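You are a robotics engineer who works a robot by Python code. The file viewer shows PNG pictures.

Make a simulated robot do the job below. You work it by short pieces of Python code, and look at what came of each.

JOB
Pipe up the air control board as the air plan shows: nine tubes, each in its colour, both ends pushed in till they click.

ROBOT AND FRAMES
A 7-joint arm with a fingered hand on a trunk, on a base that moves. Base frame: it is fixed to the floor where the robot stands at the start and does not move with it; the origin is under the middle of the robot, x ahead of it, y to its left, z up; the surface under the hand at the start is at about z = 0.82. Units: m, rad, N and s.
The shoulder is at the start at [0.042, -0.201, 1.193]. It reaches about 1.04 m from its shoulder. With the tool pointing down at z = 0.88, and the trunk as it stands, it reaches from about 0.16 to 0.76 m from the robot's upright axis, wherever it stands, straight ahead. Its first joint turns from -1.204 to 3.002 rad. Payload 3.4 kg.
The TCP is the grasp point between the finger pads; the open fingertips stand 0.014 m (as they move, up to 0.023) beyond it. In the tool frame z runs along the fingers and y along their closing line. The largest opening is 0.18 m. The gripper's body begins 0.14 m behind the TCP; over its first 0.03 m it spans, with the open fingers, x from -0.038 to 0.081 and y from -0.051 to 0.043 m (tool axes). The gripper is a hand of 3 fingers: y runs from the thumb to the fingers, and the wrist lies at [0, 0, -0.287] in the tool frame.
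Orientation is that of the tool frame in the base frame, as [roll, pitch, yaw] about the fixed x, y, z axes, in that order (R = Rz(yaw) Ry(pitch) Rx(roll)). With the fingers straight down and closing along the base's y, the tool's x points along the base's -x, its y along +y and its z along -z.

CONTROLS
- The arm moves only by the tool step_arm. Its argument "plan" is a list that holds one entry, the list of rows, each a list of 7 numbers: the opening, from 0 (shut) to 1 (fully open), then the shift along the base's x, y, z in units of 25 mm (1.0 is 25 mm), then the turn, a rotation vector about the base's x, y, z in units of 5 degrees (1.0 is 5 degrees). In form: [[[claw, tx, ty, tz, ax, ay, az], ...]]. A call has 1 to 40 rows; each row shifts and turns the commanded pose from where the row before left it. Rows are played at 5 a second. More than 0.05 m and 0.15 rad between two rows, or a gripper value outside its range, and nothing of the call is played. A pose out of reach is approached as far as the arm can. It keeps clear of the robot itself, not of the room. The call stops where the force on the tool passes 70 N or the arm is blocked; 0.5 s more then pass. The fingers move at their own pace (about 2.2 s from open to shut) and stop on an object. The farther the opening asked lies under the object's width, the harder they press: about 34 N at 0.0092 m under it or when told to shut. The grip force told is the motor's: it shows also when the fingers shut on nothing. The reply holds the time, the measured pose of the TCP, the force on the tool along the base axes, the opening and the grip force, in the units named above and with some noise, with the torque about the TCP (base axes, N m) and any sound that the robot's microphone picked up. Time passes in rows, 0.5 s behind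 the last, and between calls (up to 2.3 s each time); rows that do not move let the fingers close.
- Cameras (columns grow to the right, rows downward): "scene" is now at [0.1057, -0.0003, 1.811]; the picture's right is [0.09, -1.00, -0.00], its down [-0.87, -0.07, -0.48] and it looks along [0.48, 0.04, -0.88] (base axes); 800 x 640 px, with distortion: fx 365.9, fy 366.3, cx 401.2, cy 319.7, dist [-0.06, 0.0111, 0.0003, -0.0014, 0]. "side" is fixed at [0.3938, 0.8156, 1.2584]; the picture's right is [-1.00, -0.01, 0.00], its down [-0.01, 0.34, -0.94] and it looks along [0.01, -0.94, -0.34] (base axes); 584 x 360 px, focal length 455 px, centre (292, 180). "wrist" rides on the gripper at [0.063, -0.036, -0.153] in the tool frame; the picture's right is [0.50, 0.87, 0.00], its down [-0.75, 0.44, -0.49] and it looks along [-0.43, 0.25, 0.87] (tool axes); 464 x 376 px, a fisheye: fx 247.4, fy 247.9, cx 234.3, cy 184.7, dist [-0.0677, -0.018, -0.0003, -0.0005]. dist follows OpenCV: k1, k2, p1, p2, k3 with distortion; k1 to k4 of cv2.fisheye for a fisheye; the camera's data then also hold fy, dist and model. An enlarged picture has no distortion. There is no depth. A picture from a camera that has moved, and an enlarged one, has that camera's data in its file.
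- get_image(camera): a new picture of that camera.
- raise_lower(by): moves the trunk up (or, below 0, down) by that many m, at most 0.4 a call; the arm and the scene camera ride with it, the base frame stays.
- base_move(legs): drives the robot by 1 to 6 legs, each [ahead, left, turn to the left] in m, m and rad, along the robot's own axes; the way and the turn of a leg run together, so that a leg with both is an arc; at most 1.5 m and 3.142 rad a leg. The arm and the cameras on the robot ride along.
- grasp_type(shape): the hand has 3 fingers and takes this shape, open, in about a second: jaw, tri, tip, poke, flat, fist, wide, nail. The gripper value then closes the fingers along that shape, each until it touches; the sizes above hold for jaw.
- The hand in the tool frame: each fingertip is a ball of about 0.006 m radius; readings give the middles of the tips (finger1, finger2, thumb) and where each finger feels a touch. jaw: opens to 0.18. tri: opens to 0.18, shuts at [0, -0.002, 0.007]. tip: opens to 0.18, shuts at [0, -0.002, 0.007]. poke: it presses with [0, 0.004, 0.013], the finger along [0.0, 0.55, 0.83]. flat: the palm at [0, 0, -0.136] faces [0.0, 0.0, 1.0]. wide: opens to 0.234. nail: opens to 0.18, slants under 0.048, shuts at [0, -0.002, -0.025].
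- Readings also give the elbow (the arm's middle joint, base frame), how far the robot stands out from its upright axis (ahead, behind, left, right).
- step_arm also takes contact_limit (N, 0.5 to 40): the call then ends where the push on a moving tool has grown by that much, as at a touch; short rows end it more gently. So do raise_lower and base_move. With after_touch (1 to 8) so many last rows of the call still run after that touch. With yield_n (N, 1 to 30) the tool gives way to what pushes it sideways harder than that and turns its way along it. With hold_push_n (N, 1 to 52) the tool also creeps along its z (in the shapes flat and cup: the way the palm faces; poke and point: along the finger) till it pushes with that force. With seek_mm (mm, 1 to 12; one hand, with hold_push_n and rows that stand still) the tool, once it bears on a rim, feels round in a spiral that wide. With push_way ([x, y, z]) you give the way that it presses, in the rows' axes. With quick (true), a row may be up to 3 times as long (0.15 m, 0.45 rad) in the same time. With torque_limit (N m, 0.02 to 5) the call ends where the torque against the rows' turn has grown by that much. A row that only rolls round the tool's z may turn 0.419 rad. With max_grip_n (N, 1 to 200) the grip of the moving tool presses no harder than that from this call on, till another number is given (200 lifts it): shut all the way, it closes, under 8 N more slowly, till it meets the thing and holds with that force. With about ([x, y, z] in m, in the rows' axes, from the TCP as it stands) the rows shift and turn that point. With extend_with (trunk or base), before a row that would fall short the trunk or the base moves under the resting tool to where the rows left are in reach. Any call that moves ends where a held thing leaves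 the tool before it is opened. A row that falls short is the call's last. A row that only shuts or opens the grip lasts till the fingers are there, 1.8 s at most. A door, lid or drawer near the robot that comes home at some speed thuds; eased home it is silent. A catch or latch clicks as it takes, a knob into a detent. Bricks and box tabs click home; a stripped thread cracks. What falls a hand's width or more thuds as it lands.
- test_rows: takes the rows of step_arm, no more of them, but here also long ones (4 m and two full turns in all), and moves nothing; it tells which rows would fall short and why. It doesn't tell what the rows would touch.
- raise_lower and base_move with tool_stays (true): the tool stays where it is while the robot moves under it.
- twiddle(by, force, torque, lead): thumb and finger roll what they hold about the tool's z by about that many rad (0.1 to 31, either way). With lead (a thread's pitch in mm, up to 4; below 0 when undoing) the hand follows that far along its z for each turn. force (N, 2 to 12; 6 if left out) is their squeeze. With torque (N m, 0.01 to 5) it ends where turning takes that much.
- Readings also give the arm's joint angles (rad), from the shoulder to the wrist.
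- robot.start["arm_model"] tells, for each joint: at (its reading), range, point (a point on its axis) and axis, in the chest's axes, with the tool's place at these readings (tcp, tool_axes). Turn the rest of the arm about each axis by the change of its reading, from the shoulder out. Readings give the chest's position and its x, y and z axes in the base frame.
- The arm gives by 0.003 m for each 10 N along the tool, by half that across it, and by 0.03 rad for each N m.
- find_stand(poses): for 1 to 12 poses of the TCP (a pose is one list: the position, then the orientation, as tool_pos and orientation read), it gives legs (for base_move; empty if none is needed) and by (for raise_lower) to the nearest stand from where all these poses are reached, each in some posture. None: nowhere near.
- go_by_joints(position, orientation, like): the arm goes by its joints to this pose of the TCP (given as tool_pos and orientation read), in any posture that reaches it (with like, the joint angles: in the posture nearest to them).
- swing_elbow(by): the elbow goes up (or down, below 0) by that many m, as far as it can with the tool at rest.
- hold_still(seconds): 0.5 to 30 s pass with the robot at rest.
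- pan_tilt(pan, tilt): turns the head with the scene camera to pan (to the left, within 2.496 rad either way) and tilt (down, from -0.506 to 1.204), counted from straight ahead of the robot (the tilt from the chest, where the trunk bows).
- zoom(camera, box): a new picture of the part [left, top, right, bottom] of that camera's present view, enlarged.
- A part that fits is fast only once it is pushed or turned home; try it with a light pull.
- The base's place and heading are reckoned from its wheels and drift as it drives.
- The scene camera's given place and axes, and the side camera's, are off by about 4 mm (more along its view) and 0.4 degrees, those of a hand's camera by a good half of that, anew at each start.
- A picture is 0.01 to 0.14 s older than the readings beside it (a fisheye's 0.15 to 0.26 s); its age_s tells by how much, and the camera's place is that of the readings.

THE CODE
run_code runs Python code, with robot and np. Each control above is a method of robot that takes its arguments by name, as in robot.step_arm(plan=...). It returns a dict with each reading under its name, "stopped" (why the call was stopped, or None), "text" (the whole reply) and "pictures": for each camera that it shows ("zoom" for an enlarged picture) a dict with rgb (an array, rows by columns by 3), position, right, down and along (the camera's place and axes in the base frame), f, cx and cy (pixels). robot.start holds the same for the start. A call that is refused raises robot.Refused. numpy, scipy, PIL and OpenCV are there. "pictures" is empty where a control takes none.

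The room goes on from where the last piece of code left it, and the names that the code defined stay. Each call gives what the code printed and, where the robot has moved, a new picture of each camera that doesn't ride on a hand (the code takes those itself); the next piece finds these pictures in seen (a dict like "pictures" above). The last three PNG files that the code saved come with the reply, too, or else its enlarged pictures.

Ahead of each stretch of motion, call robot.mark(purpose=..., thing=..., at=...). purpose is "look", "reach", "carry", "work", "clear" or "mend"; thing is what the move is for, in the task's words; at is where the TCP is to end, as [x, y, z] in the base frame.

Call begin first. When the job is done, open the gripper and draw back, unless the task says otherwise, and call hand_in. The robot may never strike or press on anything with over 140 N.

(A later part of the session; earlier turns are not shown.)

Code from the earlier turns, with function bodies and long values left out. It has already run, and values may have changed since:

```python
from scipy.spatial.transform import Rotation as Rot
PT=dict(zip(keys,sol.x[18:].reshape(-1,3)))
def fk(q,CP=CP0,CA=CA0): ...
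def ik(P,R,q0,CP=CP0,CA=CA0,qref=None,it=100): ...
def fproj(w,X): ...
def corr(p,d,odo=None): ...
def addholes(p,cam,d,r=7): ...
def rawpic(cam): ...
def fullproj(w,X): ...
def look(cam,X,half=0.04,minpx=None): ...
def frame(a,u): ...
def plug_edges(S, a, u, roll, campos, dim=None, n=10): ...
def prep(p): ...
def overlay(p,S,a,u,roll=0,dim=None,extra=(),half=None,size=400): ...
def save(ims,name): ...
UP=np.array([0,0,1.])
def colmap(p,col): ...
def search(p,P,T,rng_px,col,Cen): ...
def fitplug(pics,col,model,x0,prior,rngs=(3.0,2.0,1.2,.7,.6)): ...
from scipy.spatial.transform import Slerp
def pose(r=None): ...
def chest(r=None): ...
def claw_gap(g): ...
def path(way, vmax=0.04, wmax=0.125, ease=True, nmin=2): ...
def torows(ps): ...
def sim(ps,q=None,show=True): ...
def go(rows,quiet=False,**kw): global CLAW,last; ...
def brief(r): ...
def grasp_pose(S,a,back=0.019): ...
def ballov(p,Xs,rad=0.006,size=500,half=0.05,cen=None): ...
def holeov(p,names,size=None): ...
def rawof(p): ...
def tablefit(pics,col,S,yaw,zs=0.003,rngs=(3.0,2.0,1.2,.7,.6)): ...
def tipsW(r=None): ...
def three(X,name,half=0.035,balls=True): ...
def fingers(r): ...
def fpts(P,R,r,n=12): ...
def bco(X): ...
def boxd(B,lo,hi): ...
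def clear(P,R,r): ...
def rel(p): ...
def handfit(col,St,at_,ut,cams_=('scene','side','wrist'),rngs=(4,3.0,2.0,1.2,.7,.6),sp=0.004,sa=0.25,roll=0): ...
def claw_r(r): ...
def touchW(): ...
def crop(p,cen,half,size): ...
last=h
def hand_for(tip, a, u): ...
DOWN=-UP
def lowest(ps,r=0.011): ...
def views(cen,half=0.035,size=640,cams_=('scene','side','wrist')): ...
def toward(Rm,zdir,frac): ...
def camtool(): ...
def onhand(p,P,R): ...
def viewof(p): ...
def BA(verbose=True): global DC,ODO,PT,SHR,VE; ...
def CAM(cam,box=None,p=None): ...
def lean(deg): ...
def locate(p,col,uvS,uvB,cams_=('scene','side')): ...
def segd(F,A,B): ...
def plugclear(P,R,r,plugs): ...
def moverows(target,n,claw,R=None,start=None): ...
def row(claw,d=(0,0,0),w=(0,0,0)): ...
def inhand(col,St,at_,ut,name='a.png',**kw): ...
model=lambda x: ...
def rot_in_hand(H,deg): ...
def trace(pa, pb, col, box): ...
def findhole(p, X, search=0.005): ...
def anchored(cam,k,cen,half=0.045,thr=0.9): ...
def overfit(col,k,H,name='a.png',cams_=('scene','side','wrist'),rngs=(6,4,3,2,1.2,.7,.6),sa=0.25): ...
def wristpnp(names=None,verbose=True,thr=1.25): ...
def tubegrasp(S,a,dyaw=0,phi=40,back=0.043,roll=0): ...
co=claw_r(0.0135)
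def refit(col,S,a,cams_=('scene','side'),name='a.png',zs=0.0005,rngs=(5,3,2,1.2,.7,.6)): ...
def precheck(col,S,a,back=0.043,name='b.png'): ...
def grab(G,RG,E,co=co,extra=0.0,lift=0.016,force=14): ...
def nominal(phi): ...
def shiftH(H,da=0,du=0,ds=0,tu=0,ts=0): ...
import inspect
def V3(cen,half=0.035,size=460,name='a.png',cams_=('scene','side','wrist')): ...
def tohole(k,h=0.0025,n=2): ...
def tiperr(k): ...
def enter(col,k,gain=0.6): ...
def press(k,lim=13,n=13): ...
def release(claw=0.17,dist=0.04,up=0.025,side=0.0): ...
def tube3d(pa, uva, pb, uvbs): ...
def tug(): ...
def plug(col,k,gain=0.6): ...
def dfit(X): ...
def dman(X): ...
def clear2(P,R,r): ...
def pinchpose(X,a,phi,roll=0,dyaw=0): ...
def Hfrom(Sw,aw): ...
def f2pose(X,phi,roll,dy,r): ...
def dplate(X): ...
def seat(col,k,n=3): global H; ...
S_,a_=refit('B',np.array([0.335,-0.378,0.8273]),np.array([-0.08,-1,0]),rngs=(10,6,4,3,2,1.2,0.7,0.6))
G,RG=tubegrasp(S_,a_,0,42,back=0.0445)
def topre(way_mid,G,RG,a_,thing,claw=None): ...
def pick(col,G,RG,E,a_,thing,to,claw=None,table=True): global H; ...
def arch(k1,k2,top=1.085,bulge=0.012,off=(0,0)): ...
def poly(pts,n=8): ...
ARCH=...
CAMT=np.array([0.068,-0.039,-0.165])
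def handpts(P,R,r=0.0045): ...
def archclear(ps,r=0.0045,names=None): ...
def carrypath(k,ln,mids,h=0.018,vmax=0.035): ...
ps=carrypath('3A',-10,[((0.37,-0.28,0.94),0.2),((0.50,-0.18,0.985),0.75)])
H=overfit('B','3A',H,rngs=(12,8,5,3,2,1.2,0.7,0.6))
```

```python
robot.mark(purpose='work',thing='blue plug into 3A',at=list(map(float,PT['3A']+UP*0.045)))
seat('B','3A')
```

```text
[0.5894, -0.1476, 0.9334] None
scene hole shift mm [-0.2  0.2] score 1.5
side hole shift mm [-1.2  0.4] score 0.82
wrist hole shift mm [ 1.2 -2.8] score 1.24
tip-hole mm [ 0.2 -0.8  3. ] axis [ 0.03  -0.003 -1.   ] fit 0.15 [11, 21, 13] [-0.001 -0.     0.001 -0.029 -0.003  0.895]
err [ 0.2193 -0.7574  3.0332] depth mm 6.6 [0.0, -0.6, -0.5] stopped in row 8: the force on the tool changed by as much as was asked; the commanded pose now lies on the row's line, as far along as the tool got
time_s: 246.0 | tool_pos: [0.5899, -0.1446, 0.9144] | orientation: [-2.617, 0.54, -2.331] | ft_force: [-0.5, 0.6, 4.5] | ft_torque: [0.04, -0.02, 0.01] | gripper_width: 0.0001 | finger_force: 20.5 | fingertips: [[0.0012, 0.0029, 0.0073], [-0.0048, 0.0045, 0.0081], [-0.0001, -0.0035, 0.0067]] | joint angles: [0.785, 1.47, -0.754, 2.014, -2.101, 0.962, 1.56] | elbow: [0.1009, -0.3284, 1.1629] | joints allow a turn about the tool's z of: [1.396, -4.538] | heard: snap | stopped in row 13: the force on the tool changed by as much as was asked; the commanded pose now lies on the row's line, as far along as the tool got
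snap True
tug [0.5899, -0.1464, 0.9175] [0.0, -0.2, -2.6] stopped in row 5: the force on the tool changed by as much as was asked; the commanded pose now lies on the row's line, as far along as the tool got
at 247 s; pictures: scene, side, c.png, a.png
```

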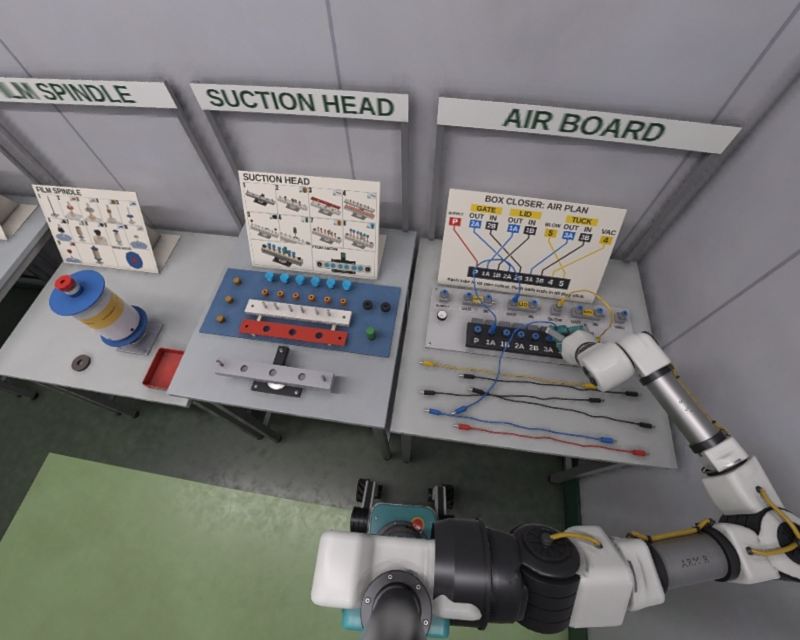

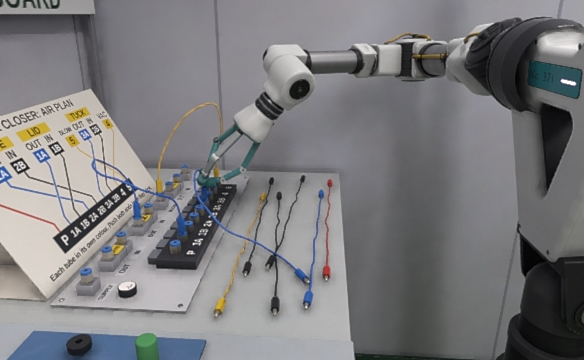

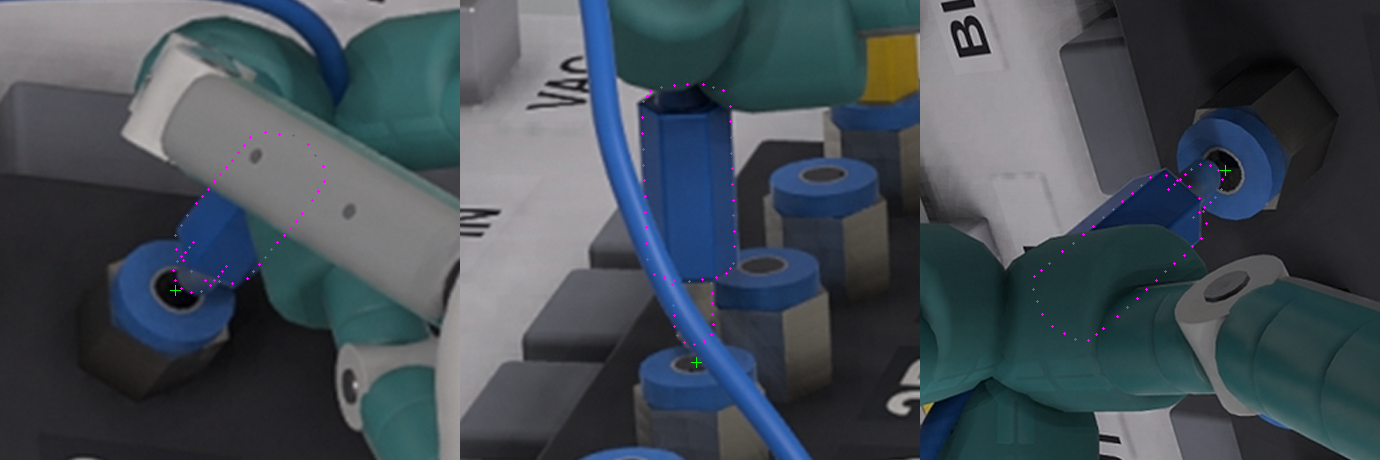

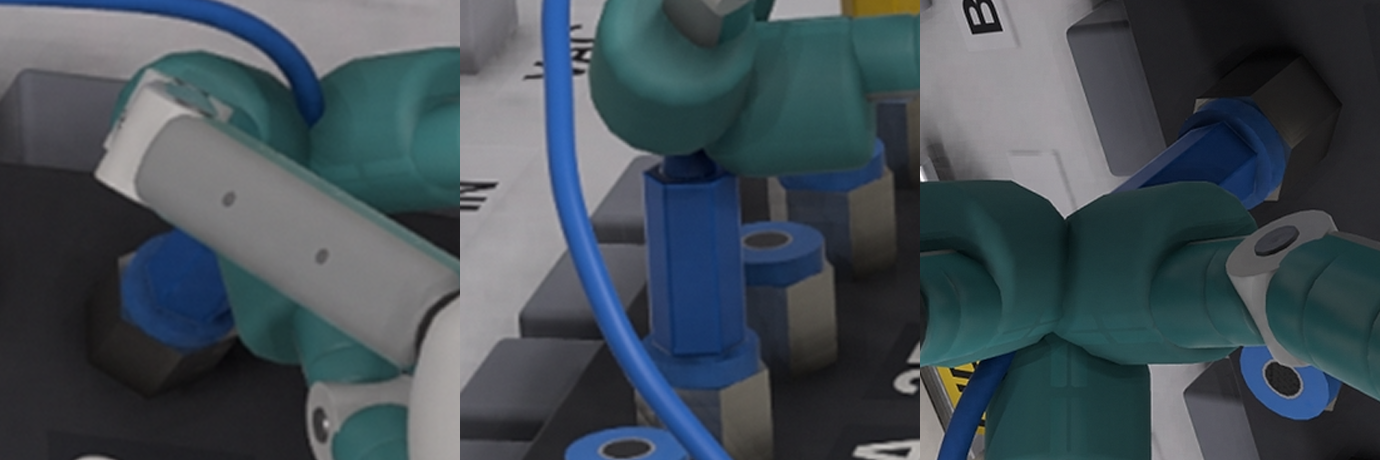

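```python
r=release(side=0.005)
pl=look('scene',[0.41,0.07,0.83],0.1); pls=look('side',[0.41,0.07,0.83],0.085)
save([pl['rgb'],pls['rgb']],'b.png')
```

```text
released [0.548, -0.1605, 0.9396] [0.2, -0.2, 0.4] None False
at 250 s; pictures: scene, side, b.png
```

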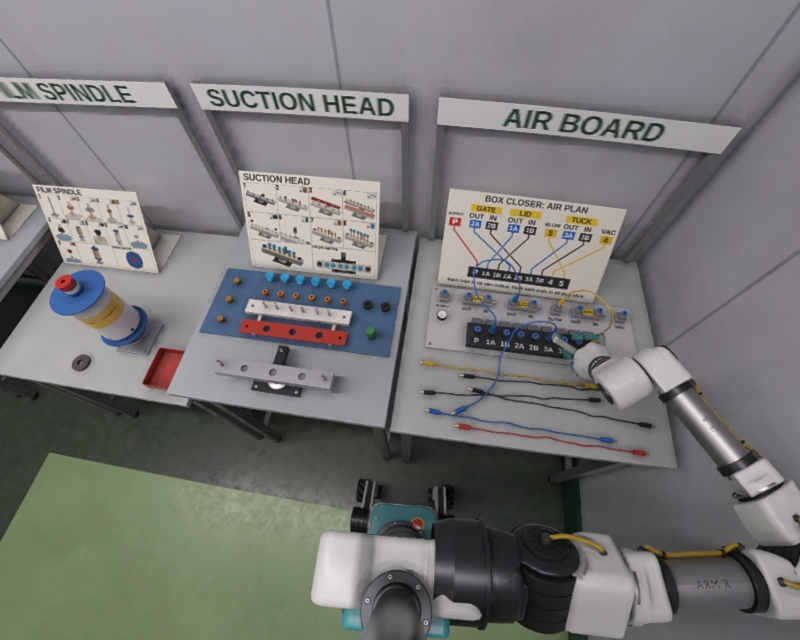

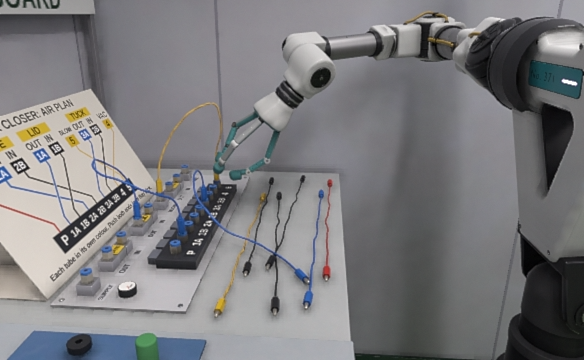

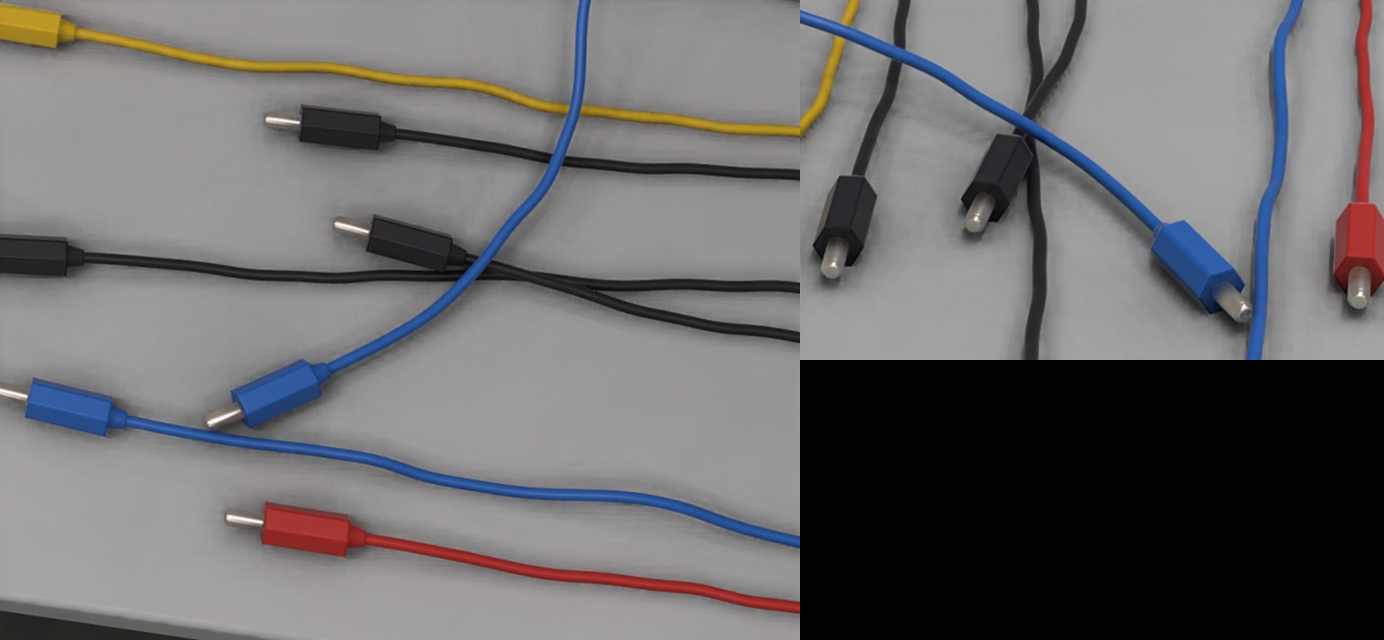

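```python
S_,a_,_=locate(pl,'B',(207,423),(328,370))
K2L=locate(pl,'K',(335,224),(467,256))[:2]
poly_=[(365,235),(345,215),(310,180),(270,152),(220,117),(150,78),(80,48)]
for uv in [(335,366),(355,357),(400,334),(450,298)]: print(uv,tube3d(pl,uv,pls,poly_))
print(S_,a_,S_-a_*0.0445)
for phi in (42,48):
  for ro in (0,-6,-12):
    for dy in (-8,0):
        G,RG=tubegrasp(S_,a_,dy,phi,back=0.0445,roll=ro); G=G+UP*(0.8273-min(f[0][2] for f in fpts(G,RG,0.0135)))
        print(phi,ro,dy,plugclear(G,RG,0.0135,[K2L]),plugclear(G-UP*0.004,RG,0.0045,[K2L]))
```

```text
[ 0.3741  0.1239  0.828   2.0522  0.0004 -0.1228] 0.08 [28, 34]
[ 0.4404  0.0778  0.8266  1.3631 -0.0204 -0.0005] 0.15 [30, 25]
(335, 366) (np.float64(0.6176650823755554), array([0.3917, 0.091 , 0.828 ]))
(355, 357) (np.float64(0.6287664572209657), array([0.3954, 0.0841, 0.828 ]))
(400, 334) (np.float64(0.3592593174864064), array([0.4045, 0.0685, 0.8285]))
(450, 298) (np.float64(0.5085732349370633), array([0.4183, 0.051 , 0.8295]))
[0.3741 0.1239 0.828 ] [-0.463   0.8863  0.    ] [0.3947 0.0845 0.828 ]
42 0 -8 [np.float64(0.0485), np.float64(0.0002), np.float64(0.0483)] [np.float64(0.0427), np.float64(-0.0011), np.float64(0.0433)]
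42 0 0 [np.float64(0.0497), np.float64(0.0), np.float64(0.0449)] [np.float64(0.0433), np.float64(-0.0011), np.float64(0.0411)]
42 -6 -8 [np.float64(0.0499), np.float64(0.0048), np.float64(0.0481)] [np.float64(0.0434), np.float64(0.0037), np.float64(0.0434)]
42 -6 0 [np.float64(0.0509), np.float64(0.0047), np.float64(0.0452)] [np.float64(0.044), np.float64(0.0037), np.float64(0.0417)]
42 -12 -8 [np.float64(0.0511), np.float64(0.0095), np.float64(0.0478)] [np.float64(0.0441), np.float64(0.0085), np.float64(0.0435)]
42 -12 0 [np.float64(0.052), np.float64(0.0094), np.float64(0.0452)] [np.float64(0.0446), np.float64(0.0082), np.float64(0.0421)]
48 0 -8 [np.float64(0.049), np.float64(0.0028), np.float64(0.0483)] [np.float64(0.043), np.float64(0.002), np.float64(0.0434)]
48 0 0 [np.float64(0.0502), np.float64(0.0027), np.float64(0.0456)] [np.float64(0.0437), np.float64(0.002), np.float64(0.0421)]
48 -6 -8 [np.float64(0.0501), np.float64(0.0075), np.float64(0.048)] [np.float64(0.0436), np.float64(0.0068), np.float64(0.0434)]
48 -6 0 [np.float64(0.0513), np.float64(0.0074), np.float64(0.0458)] [np.float64(0.0442), np.float64(0.0066), np.float64(0.0427)]
48 -12 -8 [np.float64(0.0513), np.float64(0.012), np.float64(0.0477)] [np.float64(0.0442), np.float64(0.0113), np.float64(0.0435)]
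48 -12 0 [np.float64(0.0523), np.float64(0.0119), np.float64(0.046)] [np.float64(0.0448), np.float64(0.011), np.float64(0.0432)]
at 250 s; pictures: 1414_zoom.png, 1416_zoom.png, 1418_zoom.png
```

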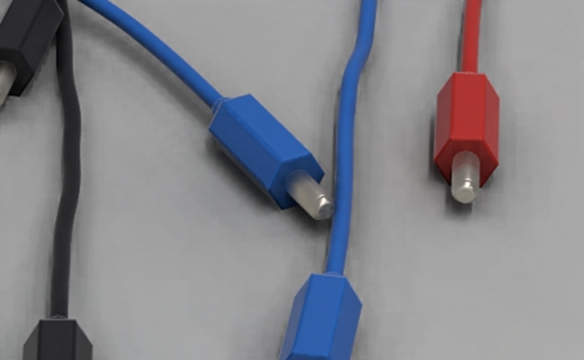

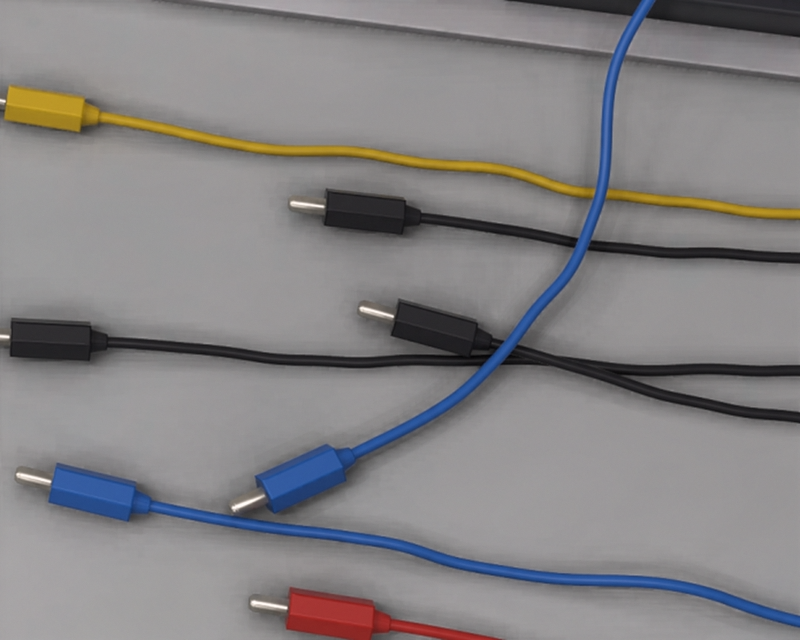

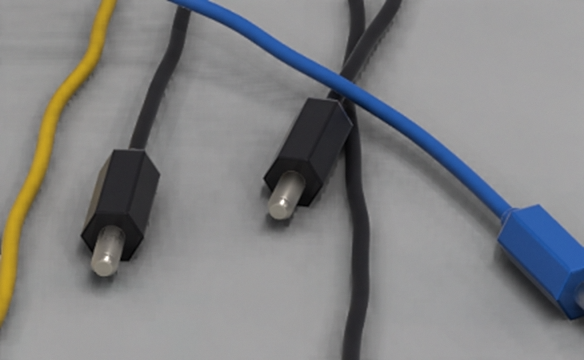

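```python
G,RG=tubegrasp(S_,a_,0,46,back=0.0445,roll=-6); G=G+UP*(0.8273-min(f[0][2] for f in fpts(G,RG,0.0135)))
print(G)
topre([((0.47,-0.08,0.96),0.4)],G,RG,a_,'blue tube from 3A, left plug')
precheck('B',S_,a_)
```

```text
[0.3949 0.0824 0.8382]
time_s: 254.1 | tool_pos: [0.3958, 0.0816, 0.8561] | orientation: [2.594, -0.581, 2.786] | ft_force: [0.0, -0.6, 0.7] | mean force: [-0.21, 0.15, -0.45] | ft_torque: [0.02, 0.0, 0.02] | gripper_width: 0.0153 | finger_force: 0.1 | fingertips: [[0.0118, 0.0073, 0.0071], [-0.0117, 0.0067, 0.0067], [0.0002, -0.014, 0.0075]] | joint angles: [0.635, 1.112, -0.745, 1.78, -1.203, 1.456, 2.529] | elbow: [0.1615, -0.2858, 1.0462] | joints allow a turn about the tool's z of: [0.524, -5.585]
PRE [0.3958 0.0806 0.8542]
plug [ 0.3741  0.1217  0.8271  2.0411 -0.0284 -0.0073] 0.03 [24]
at 254 s; pictures: scene, side, c.png, b.png
```

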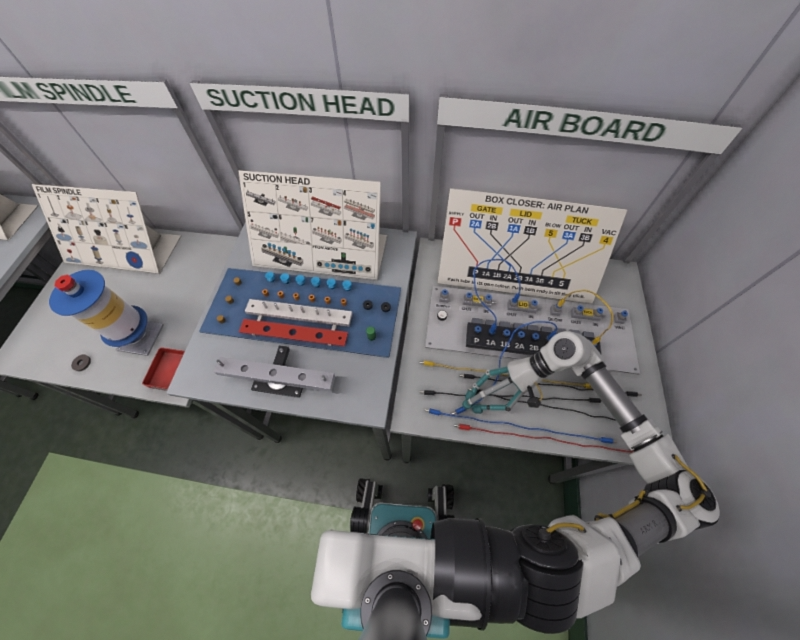

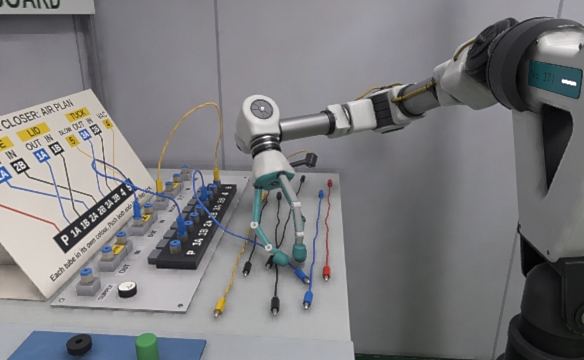

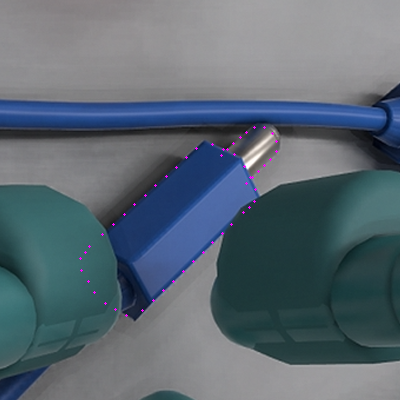

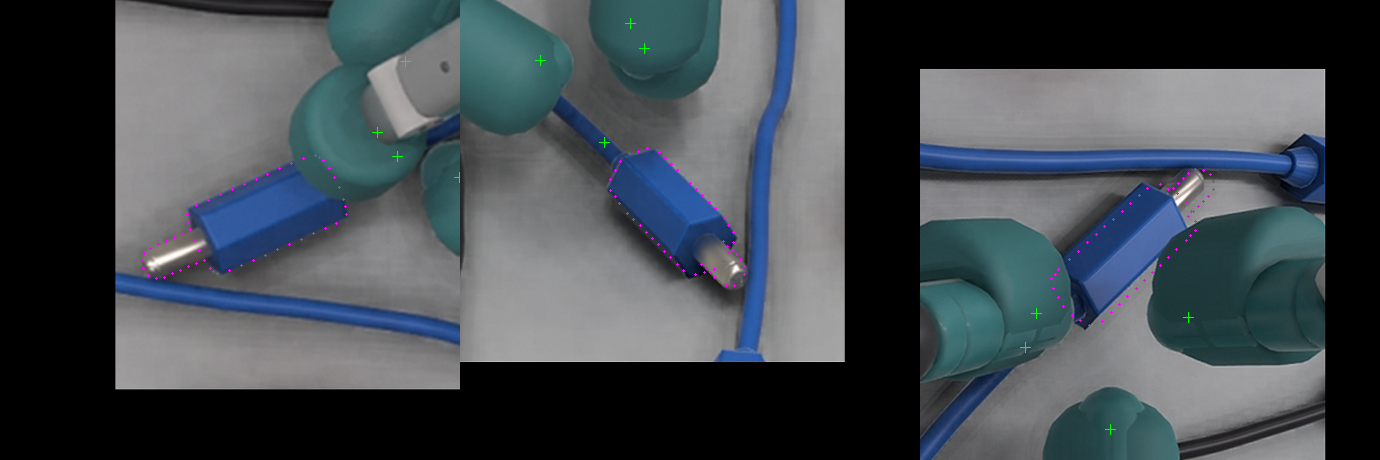

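```python
pick('B',G,RG,np.array([0,0.0015,0]),a_,'blue tube, left plug to TUCK OUT','TO')
```

```text
down [0.3945, 0.0815, 0.8383] [0.6, 0.6, 1.4] [[0.3876, 0.0947, 0.8429], [0.4057, 0.0871, 0.83], [0.3851, 0.0762, 0.8279]] [None, None, [0.3856, 0.0796, 0.8193]]
shut [0.3927, 0.0809, 0.8345] [-0.7, -0.9, 6.6] [[0.3891, 0.0904, 0.8327], [0.3985, 0.0892, 0.8291], [0.3895, 0.0837, 0.8273]] []
up [0.3965, 0.0784, 0.8721] [[0.002, 0.0038, 0.0078], [-0.0051, 0.0064, 0.0101], [-0.0007, -0.0037, 0.0078]]
plug [0.3778 0.123  0.8595] [-0.472  0.873 -0.126] roll -0.14 0.06 [19, 23, 11]
tips (along,up,side) [[-0.0411, 0.0048, -0.0016], [-0.0424, -0.0004, 0.0042], [-0.0447, 0.0, -0.0068]] phi 38.8
at 260 s; pictures: scene, side, b.png, a.png
```

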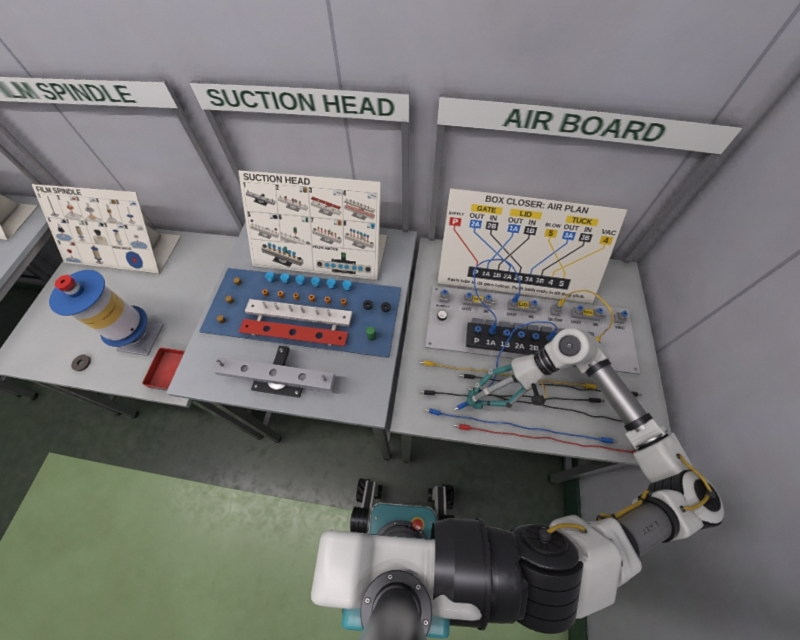

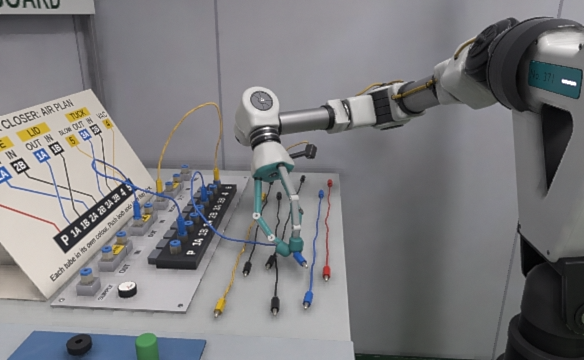

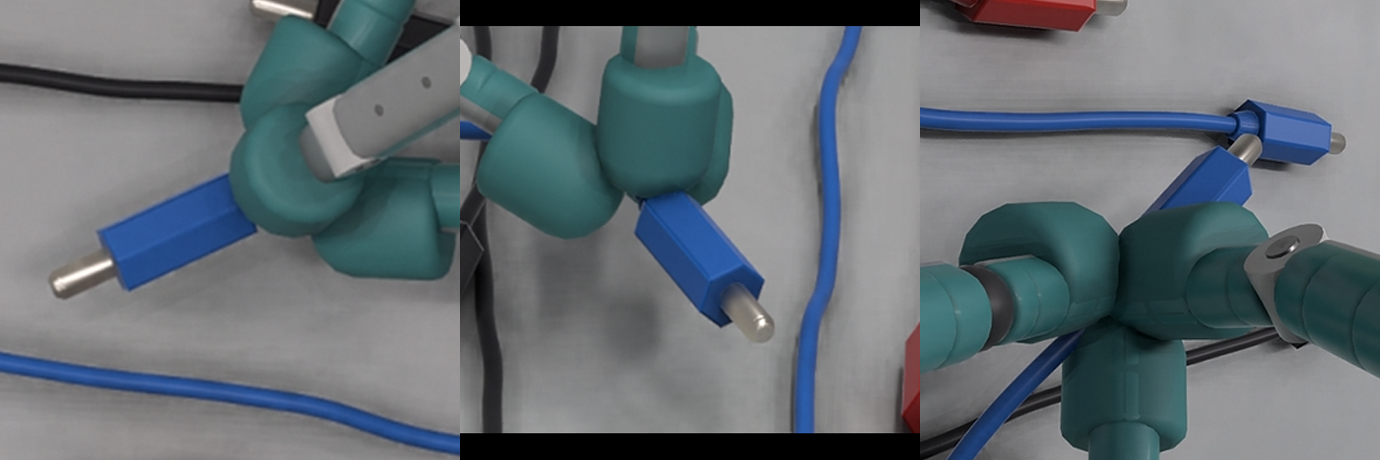

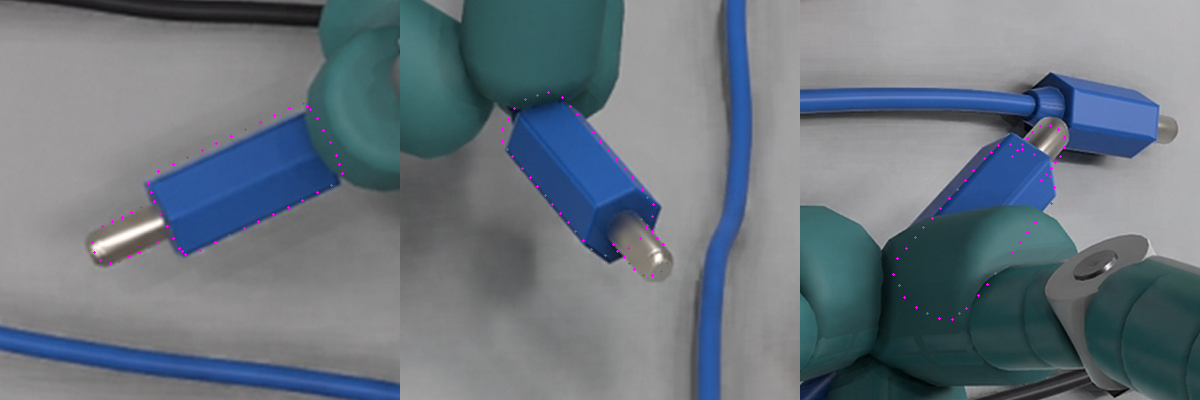

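```python
def Rlean(ln): return hand_for(PT['TO'],DOWN,lean(ln))[1]
P,R=pose(); R0=Rlean(-5); Rm=Slerp([0,1],Rot.from_matrix([R,R0]))
ps=carrypath('TO',-44,[((0.41,0.04,0.96),Rm(0.25).as_matrix()),((0.485,-0.14,1.09),Rm(0.95).as_matrix()),((0.575,-0.285,1.155),Rlean(-22)),((0.685,-0.295,1.10),Rlean(-35)),((0.705,-0.265,1.02),Rlean(-44))])
archclear(ps); sim(ps[::3]+[ps[-1]])
tips=np.array([p[0]+p[1]@(H['S']+H['a']*0.013) for p in ps]); print(np.round(np.linalg.norm(tips[:,None]-ARCH['Y1'][None],axis=2).min(1),3))
print(np.round([np.linalg.norm(p[0]-PT['3A']-UP*0.035) for p in ps],2))
print(robot.test_rows(plan=[torows(ps)])['text'][:200])
```

```text
29 {('Y1', 'fing'): (0.008, 25), ('Y1', 'body'): (0.018, 28)}
True [ 0.83  1.16 -0.69  1.89 -1.27  1.6   2.53] elbow [ 0.18 -0.3   1.09] wrist [ 0.45 -0.09  1.18]
True [ 0.99  1.21 -0.64  1.98 -1.39  1.73  2.38] elbow [ 0.18 -0.31  1.12] wrist [ 0.42 -0.08  1.26]
True [ 1.06  1.32 -0.56  2.05 -1.5   1.73  2.11] elbow [ 0.15 -0.32  1.15] wrist [ 0.38 -0.09  1.31]
True [ 0.99  1.56 -0.5   2.1  -1.55  1.49  1.75] elbow [ 0.07 -0.34  1.2 ] wrist [ 0.34 -0.13  1.33]
True [ 0.98  1.76 -0.58  1.93 -1.41  1.21  1.25] elbow [ 0.02 -0.33  1.25] wrist [ 0.34 -0.21  1.34]
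True [ 1.02  1.55 -0.47  1.49 -1.39  1.42  0.75] elbow [ 0.08 -0.34  1.2 ] wrist [ 0.39 -0.33  1.38]
True [ 1.24  1.17 -0.43  1.07 -1.66  1.63  0.39] elbow [ 0.2  -0.3   1.16] wrist [ 0.49 -0.38  1.35]
True [ 1.26  1.01 -0.48  0.8  -1.68  1.59  0.07] elbow [ 0.25 -0.27  1.14] wrist [ 0.56 -0.39  1.28]
True [ 1.06  0.99 -0.46  0.83 -1.61  1.47 -0.02] elbow [ 0.24 -0.27  1.09] wrist [ 0.57 -0.38  1.18]
True [ 1.03  0.99 -0.45  0.83 -1.6   1.45 -0.03] elbow [ 0.24 -0.27  1.09] wrist [ 0.57 -0.38  1.17]
[0.459 0.454 0.443 0.429 0.412 0.394 0.373 0.351 0.326 0.3   0.273 0.245 0.215 0.185 0.156 0.123 0.091 0.065 0.05  0.039 0.03  0.05  0.076 0.087 0.082 0.072
 0.066 0.065 0.065]
[0.3  0.3  0.29 0.28 0.27 0.26 0.25 0.24 0.23 0.23 0.22 0.22 0.22 0.22 0.22 0.23 0.25 0.27 0.29 0.29 0.28 0.28 0.27 0.25 0.23 0.2  0.18 0.16 0.16]
every row is in reach
fingertips at the last pose, as now bent (base frame): [[0.704, -0.253, 0.939], [0.704, -0.246, 0.941], [0.711, -0.255, 0.942]]
at 260 s; pictures: scene, side
```

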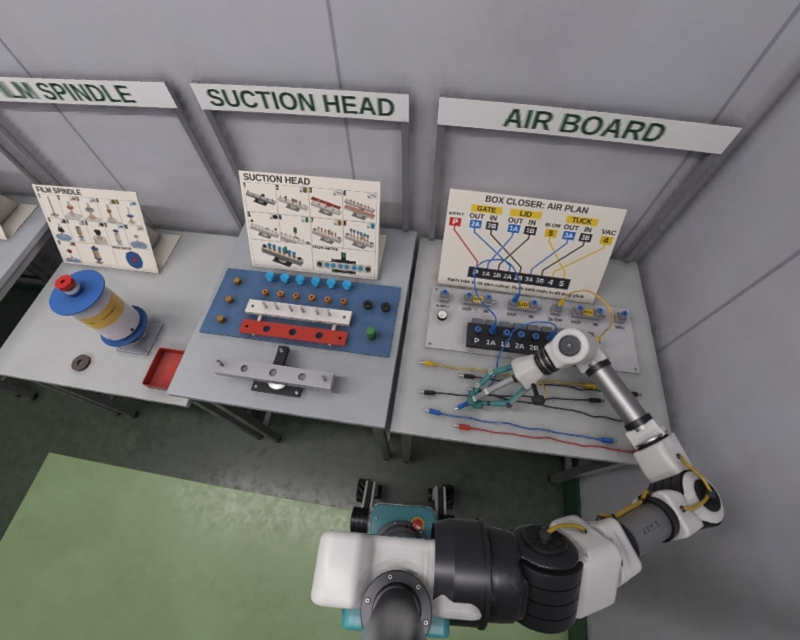

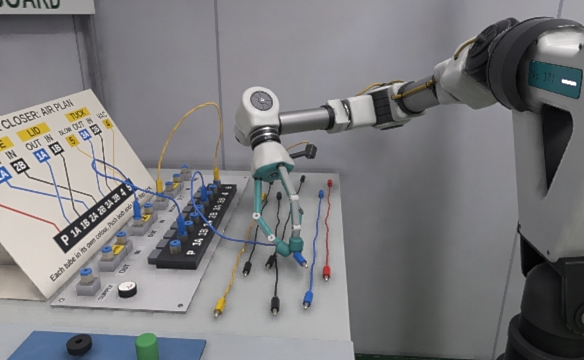

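```python
import types
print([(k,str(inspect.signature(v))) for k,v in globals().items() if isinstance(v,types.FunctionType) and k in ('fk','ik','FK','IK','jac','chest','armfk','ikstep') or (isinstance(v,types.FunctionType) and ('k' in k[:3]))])
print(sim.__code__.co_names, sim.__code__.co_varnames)
o=sim(ps[-2:],show=False); print(o)
```

```text
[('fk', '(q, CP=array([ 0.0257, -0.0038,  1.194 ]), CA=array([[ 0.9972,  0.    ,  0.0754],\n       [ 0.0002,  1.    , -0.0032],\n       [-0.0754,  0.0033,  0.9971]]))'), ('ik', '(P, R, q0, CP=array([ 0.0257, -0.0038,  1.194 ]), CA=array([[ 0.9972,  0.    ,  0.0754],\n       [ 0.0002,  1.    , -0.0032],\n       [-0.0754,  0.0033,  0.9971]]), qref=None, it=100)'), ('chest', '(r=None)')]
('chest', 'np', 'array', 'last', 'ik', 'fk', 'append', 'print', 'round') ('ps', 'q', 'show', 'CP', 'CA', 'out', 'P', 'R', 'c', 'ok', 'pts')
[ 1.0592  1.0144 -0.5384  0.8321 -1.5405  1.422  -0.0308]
at 260 s; pictures: none, as the robot has not moved
```

```python
CP,CA=chest(); q=np.array(last['joint angles']); o=fk(q,CP,CA); print(len(o)); 
for x in o: print(np.array(x))
pz=robot.get_image(camera='scene')['pictures']['scene']
```

```text
4
[0.3937 0.0801 0.8743]
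[[-0.7855  0.5628 -0.2574]
 [ 0.2909  0.7029  0.6491]
 [ 0.5462  0.435  -0.7158]]
[[ 0.0417  0.1222  1.1937]
 [ 0.0416  0.0473  1.1935]
 [ 0.0689 -0.0569  1.1519]
 [ 0.163  -0.2908  1.0517]
 [ 0.2769 -0.2632  1.0378]
 [ 0.4676 -0.1063  1.0799]
 [ 0.4535 -0.0706  1.0406]]
[[-0.0008 -1.     -0.0022]
 [-0.8347  0.0017 -0.5506]
 [ 0.2357 -0.9026 -0.3603]
 [ 0.1907 -0.3205  0.9278]
 [ 0.8801  0.4744 -0.017 ]
 [-0.3299  0.6372  0.6965]
 [-0.2574  0.6491 -0.7158]]
at 260 s; pictures: none, as the robot has not moved
```

```python
def armcheck(ps):
    CP,CA=chest(); q=np.array(last['joint angles']); best={}
    for i,p in enumerate(ps):
        o=ik(p[0],p[1],q,CP,CA); q=np.array(o[0] if isinstance(o,tuple) else o)
        _,_,pts,ax=fk(q,CP,CA); pts=np.array(pts); ax=np.array(ax)
        L=(pts[5]-pts[4])@ax[4]
        parts={'fore':(np.linspace(pts[4],pts[4]+ax[4]*L,10),0.052),'wrist':(np.linspace(pts[5],pts[4]+ax[4]*L,4),0.052),'elbow':(pts[3][None],0.08)}
        for nm,(X,rad) in parts.items():
            w=(X[:,1]-rad-(-0.46-0.07*X[:,0])).min()
            if w<best.get(('wall',nm),(9,))[0]: best[('wall',nm)]=(round(float(w),3),i)
            t=(X[:,2]-rad-0.87).min()
            if t<best.get(('low',nm),(9,))[0]: best[('low',nm)]=(round(float(t),3),i)
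            for an,A in ARCH.items():
                d=np.linalg.norm(X[:,None]-A[None],axis=2).min()-rad
                if d<best.get((an,nm),(9,))[0]: best[(an,nm)]=(round(float(d),3),i)
    print({k:v for k,v in best.items() if v[0]<0.06},'q',np.round(q,2),'fore end',np.round(pts[4]+ax[4]*L,3),'elbow',np.round(pts[3],3))
armcheck(ps)
for ln in (-38,-32):
    p2=carrypath('TO',ln,[((0.41,0.04,0.96),Rm(0.25).as_matrix()),((0.485,-0.14,1.09),Rm(0.95).as_matrix()),((0.575,-0.285,1.155),Rlean(-15)),((0.685,-0.285,1.12),Rlean(-22)),((0.705,-0.26,1.02),Rlean(ln))])
    armcheck(p2); archclear(p2)
```

```text
{('wall', 'fore'): (-0.006, 23), ('wall', 'wrist'): (-0.006, 23), ('wall', 'elbow'): (0.045, 17)} q [ 1.05  1.   -0.49  0.83 -1.57  1.44 -0.03] fore end [ 0.555 -0.429  1.135] elbow [ 0.239 -0.269  1.093]
{('wall', 'fore'): (0.024, 26), ('wall', 'wrist'): (0.024, 26), ('wall', 'elbow'): (0.046, 17)} q [ 0.97  1.04 -0.46  0.95 -1.59  1.37  0.12] fore end [ 0.546 -0.417  1.138] elbow [ 0.222 -0.277  1.086]
30 {('Y1', 'fing'): (0.003, 26), ('Y1', 'body'): (0.008, 29)}
{('wall', 'fore'): (0.033, 24), ('wall', 'wrist'): (0.033, 24), ('wall', 'elbow'): (0.046, 17)} q [ 0.91  1.08 -0.45  1.05 -1.6   1.29  0.28] fore end [ 0.537 -0.404  1.142] elbow [ 0.206 -0.285  1.085]
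30 {('Y1', 'fing'): (0.003, 26), ('Y1', 'body'): (-0.003, 29)}
at 260 s; pictures: none, as the robot has not moved
```

```python
ps=carrypath('TO',-38,[((0.41,0.04,0.96),Rm(0.25).as_matrix()),((0.485,-0.14,1.09),Rm(0.95).as_matrix()),((0.575,-0.28,1.16),Rlean(-12)),((0.69,-0.285,1.12),Rlean(-20)),((0.712,-0.265,1.02),Rlean(-36))])
armcheck(ps); archclear(ps)
rows=torows(ps)
r=go(rows[:21])
print(r['ft_force'])
if r['stopped'] is None and np.linalg.norm(r['ft_force'])<2.5:
    r=go(rows[21:]+[row(0)]*2)
    H=overfit('B','TO',H,rngs=(12,8,5,3,2,1.2,0.7,0.6))
p2=look('side',[0.64,-0.22,0.98],0.19); p1=look('scene',[0.64,-0.22,0.95],0.2); save([p1['rgb'],p2['rgb']],'b.png')
```

```text
{('wall', 'fore'): (0.025, 26), ('wall', 'wrist'): (0.025, 26), ('wall', 'elbow'): (0.045, 17)} q [ 0.96  1.03 -0.44  0.95 -1.6   1.38  0.12] fore end [ 0.546 -0.417  1.138] elbow [ 0.223 -0.276  1.084]
30 {('Y1', 'fing'): (0.009, 27), ('Y1', 'body'): (0.008, 29)}
time_s: 264.4 | tool_pos: [0.6405, -0.2815, 1.1447] | orientation: [-2.783, 0.589, -2.299] | ft_force: [0.4, 0.5, -0.5] | ft_torque: [0.01, 0.02, -0.02] | gripper_width: 0.0001 | finger_force: 6.9 | fingertips: [[0.0025, 0.0041, 0.0076], [-0.0052, 0.0046, 0.0094], [-0.0007, -0.0037, 0.0078]] | joint angles: [1.23, 1.265, -0.487, 1.307, -1.686, 1.543, 0.768] | elbow: [0.1715, -0.3125, 1.1642] | joints allow a turn about the tool's z of: [2.269, -3.665]
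[0.4, 0.5, -0.5]
time_s: 267.6 | tool_pos: [0.702, -0.2566, 0.9454] | orientation: [-2.78, 0.591, -1.915] | ft_force: [0.9, -0.3, -0.2] | mean force: [-0.27, 0.0, 0.04] | ft_torque: [-0.06, 0.01, 0.01] | gripper_width: 0.0001 | finger_force: 6.2 | fingertips: [[0.0025, 0.0041, 0.0076], [-0.0052, 0.0046, 0.0094], [-0.0007, -0.0037, 0.0078]] | joint angles: [0.965, 1.075, -0.497, 0.995, -1.541, 1.34, 0.145] | elbow: [0.2142, -0.2803, 1.0893] | joints allow a turn about the tool's z of: [2.793, -2.967]
scene hole shift mm [0.3 0.1] score 1.86
side hole shift mm [0.2 0.2] score 0.91
wrist hole shift mm [ 1.3 -2.9] score 1.72
tip-hole mm [-1.8 -1.  17.6] axis [-0.016 -0.095 -0.995] fit 0.09 [18, 33, 9] [-0.002 -0.003  0.003  0.072 -0.07   0.742]
at 268 s; pictures: scene, side, a.png, b.png
```

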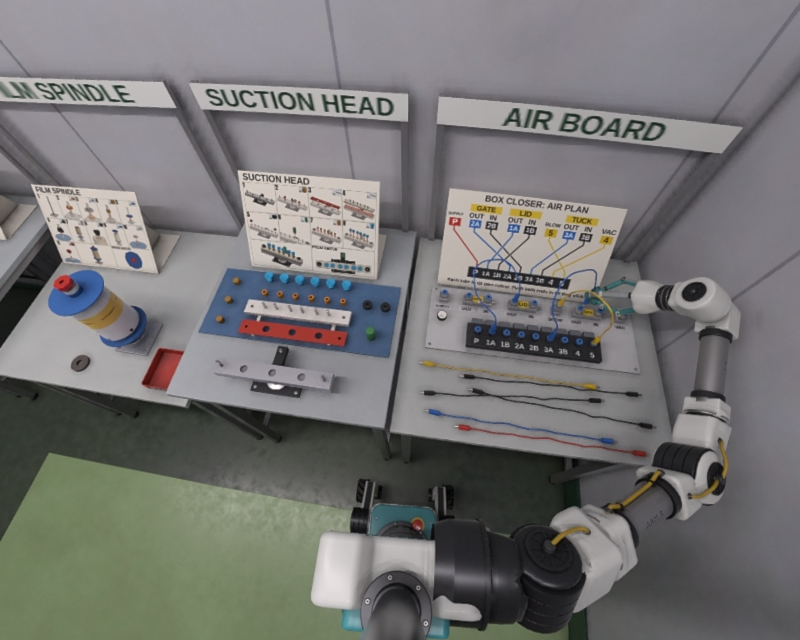

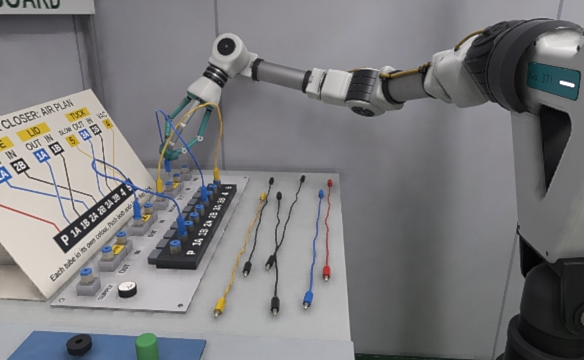

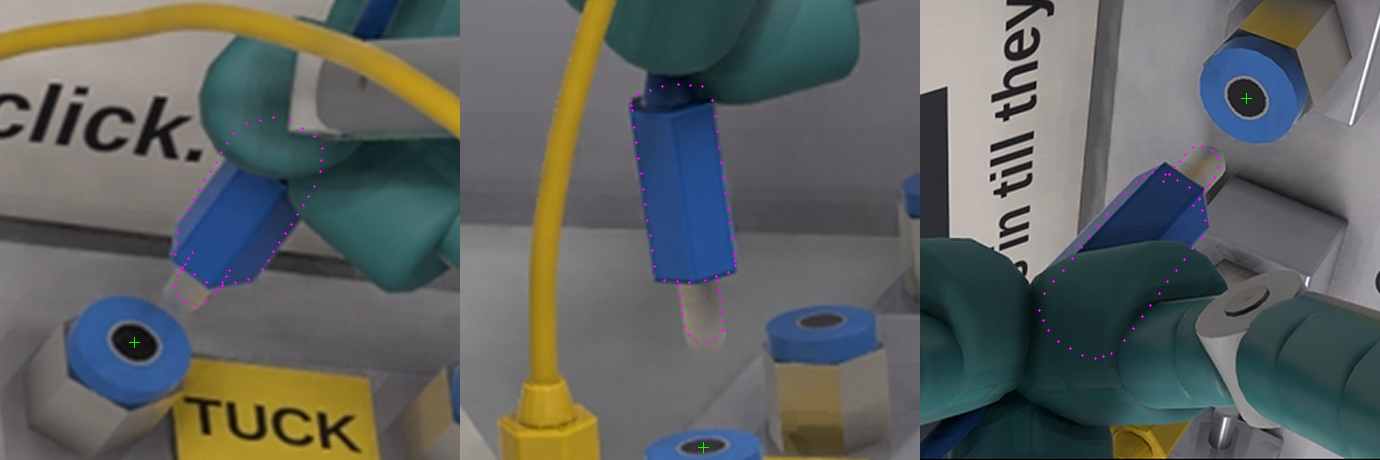

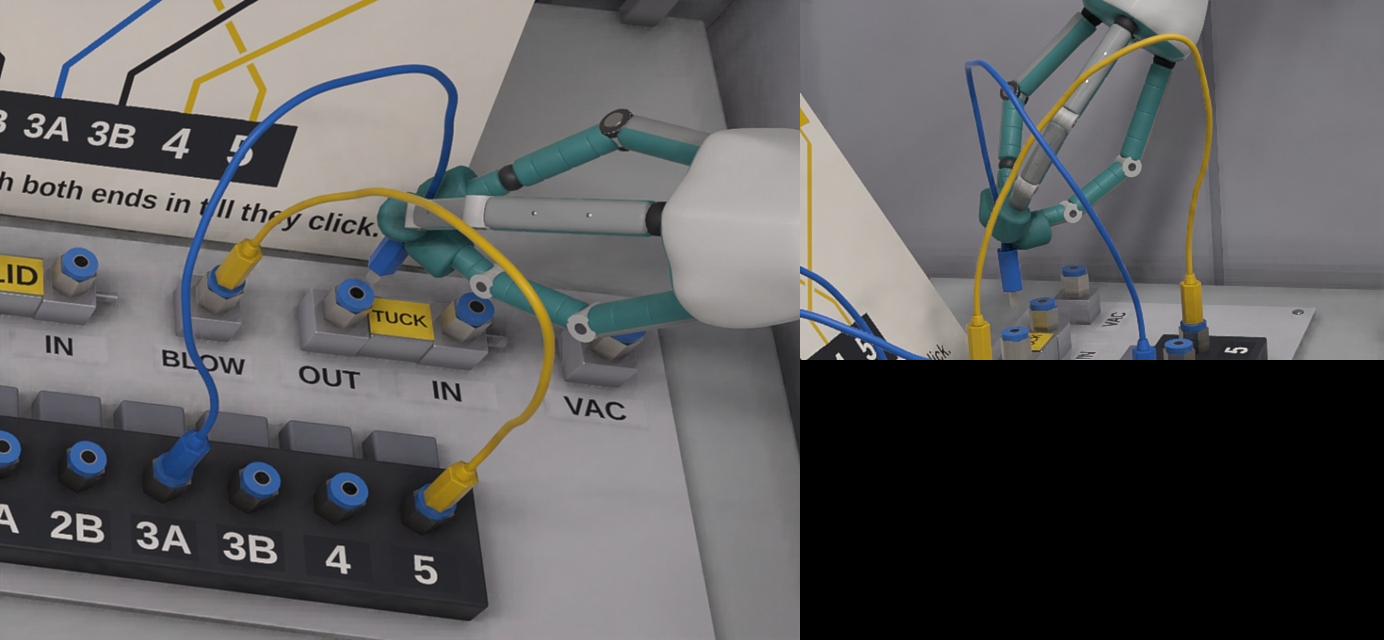

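```python
P,R=pose()
for ln in (-38,-33,-29):
    Pt,Rt=hand_for(PT['TO']+UP*0.0035,DOWN,lean(ln)); armcheck([(Pt,Rt,0),(Pt-UP*0.02,Rt,0)]); archclear([(Pt,Rt,0),(Pt-UP*0.02,Rt,0)])
def tohole(k,h=0.0025,n=2,ln=None):
    P,R=pose(); Pt,Rt=hand_for(PT[k]+UP*h,DOWN,R@H['u'] if ln is None else lean(ln))
    return go(moverows(Pt,n,0,Rt)+[row(0)]*2,quiet=True,contact_limit=4)
def seat(col,k,n=3,ln=None):
    global H
    robot.mark(purpose='work',thing={'B':'blue','Y':'yellow','K':'black','R':'red'}[col]+' plug into '+NAMES.get(k,'port '+k),at=list(map(float,PT[k]+UP*0.045)))
    r=tohole(k,0.0035,n,ln); print(r['tool_pos'],r['stopped'])
    H=overfit(col,k,H,name='c.png')
    e=tiperr(k); P,R=pose(); tilt=np.degrees(np.arccos(-(R@H['a'])[2]))
    if np.hypot(e[0],e[1])>0.0013 or tilt>5:
        if e[2]<0.002: print('low'); return
        P,R=pose(); Pt,Rt=hand_for(PT[k]+UP*max(e[2]-0.001,0.002),DOWN,R@H['u'])
        go(moverows(P+(Pt-P)*0.85,1,0,Rt)+[row(0)]*2,quiet=True)
        H=overfit(col,k,H,name='c.png'); e=tiperr(k)
        if np.hypot(e[0],e[1])>0.0014: print('off'); return
    H=plug(col,k)
NAMES=dict(SUP='SUPPLY',GO='GATE OUT',GI='GATE IN',LO='LID OUT',LI='LID IN',BL='BLOW',TO='TUCK OUT',TI='TUCK IN',VAC='VAC')
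```

```text
{('wall', 'fore'): (0.008, 0), ('wall', 'wrist'): (0.008, 0)} q [ 0.91  1.02 -0.46  0.85 -1.45  1.31  0.02] fore end [ 0.536 -0.437  1.078] elbow [ 0.219 -0.274  1.069]
2 {('Y1', 'fing'): (0.033, 0), ('Y1', 'body'): (0.019, 1)}
{('wall', 'fore'): (0.018, 0), ('wall', 'wrist'): (0.018, 0)} q [ 0.84  1.06 -0.45  0.96 -1.46  1.23  0.15] fore end [ 0.527 -0.426  1.081] elbow [ 0.201 -0.283  1.066]
2 {('Y1', 'fing'): (0.026, 0), ('Y1', 'body'): (0.009, 1)}
{('wall', 'fore'): (0.027, 0), ('wall', 'wrist'): (0.027, 0)} q [ 0.79  1.09 -0.44  1.04 -1.47  1.17  0.25] fore end [ 0.521 -0.417  1.083] elbow [ 0.188 -0.289  1.066]
2 {('Y1', 'fing'): (0.021, 0), ('Y1', 'body'): (0.001, 1)}
at 268 s; pictures: none, as the robot has not moved
```

```python
seat('B','TO',ln=-31)
p2=look('side',[0.62,-0.26,1.0],0.19); p1=look('scene',[0.62,-0.28,0.98],0.2); save([p1['rgb'],p2['rgb']],'b.png')
```

```text
[0.7021, -0.2599, 0.9328] None
scene hole shift mm [0.1 0.5] score 1.45
side hole shift mm [0.  0.2] score 1.11
wrist hole shift mm [ 1.  -1.6] score 1.74
tip-hole mm [0.2 1.6 4.4] axis [-0.025  0.089 -0.996] fit 0.12 [22, 28, 17] [ 0.002  0.001 -0.004 -0.024  0.084 -0.093]
scene hole shift mm [-0.1  0.5] score 1.32
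side hole shift mm [0.1 0. ] score 1.14
wrist hole shift mm [ 2.  -3.2] score 1.16
tip-hole mm [-0.  -0.7  2.8] axis [ 0.005 -0.007 -1.   ] fit 0.16 [20, 29, 17] [-0.002  0.     0.001 -0.001 -0.006 -0.137]
err [-0.0119 -0.7385  2.8199] depth mm 4.2 [-0.7, 0.6, 0.4] stopped in row 8: the force on the tool changed by as much as was asked; the commanded pose now lies on the row's line, as far along as the tool got
scene hole shift mm [-1.1  1.6] score 0.64
side hole shift mm [0.  0.2] score 0.76
wrist hole shift mm [ 1.  -3.7] score 0.75
tip-hole mm [-0.2 -0.8 -6.5] axis [ 0.003  0.007 -1.   ] fit 0.08 [13, 31, 10] [ 0.002  0.    -0.001 -0.004  0.012  0.865]
at 272 s; pictures: scene, side, c.png, a.png, b.png
```

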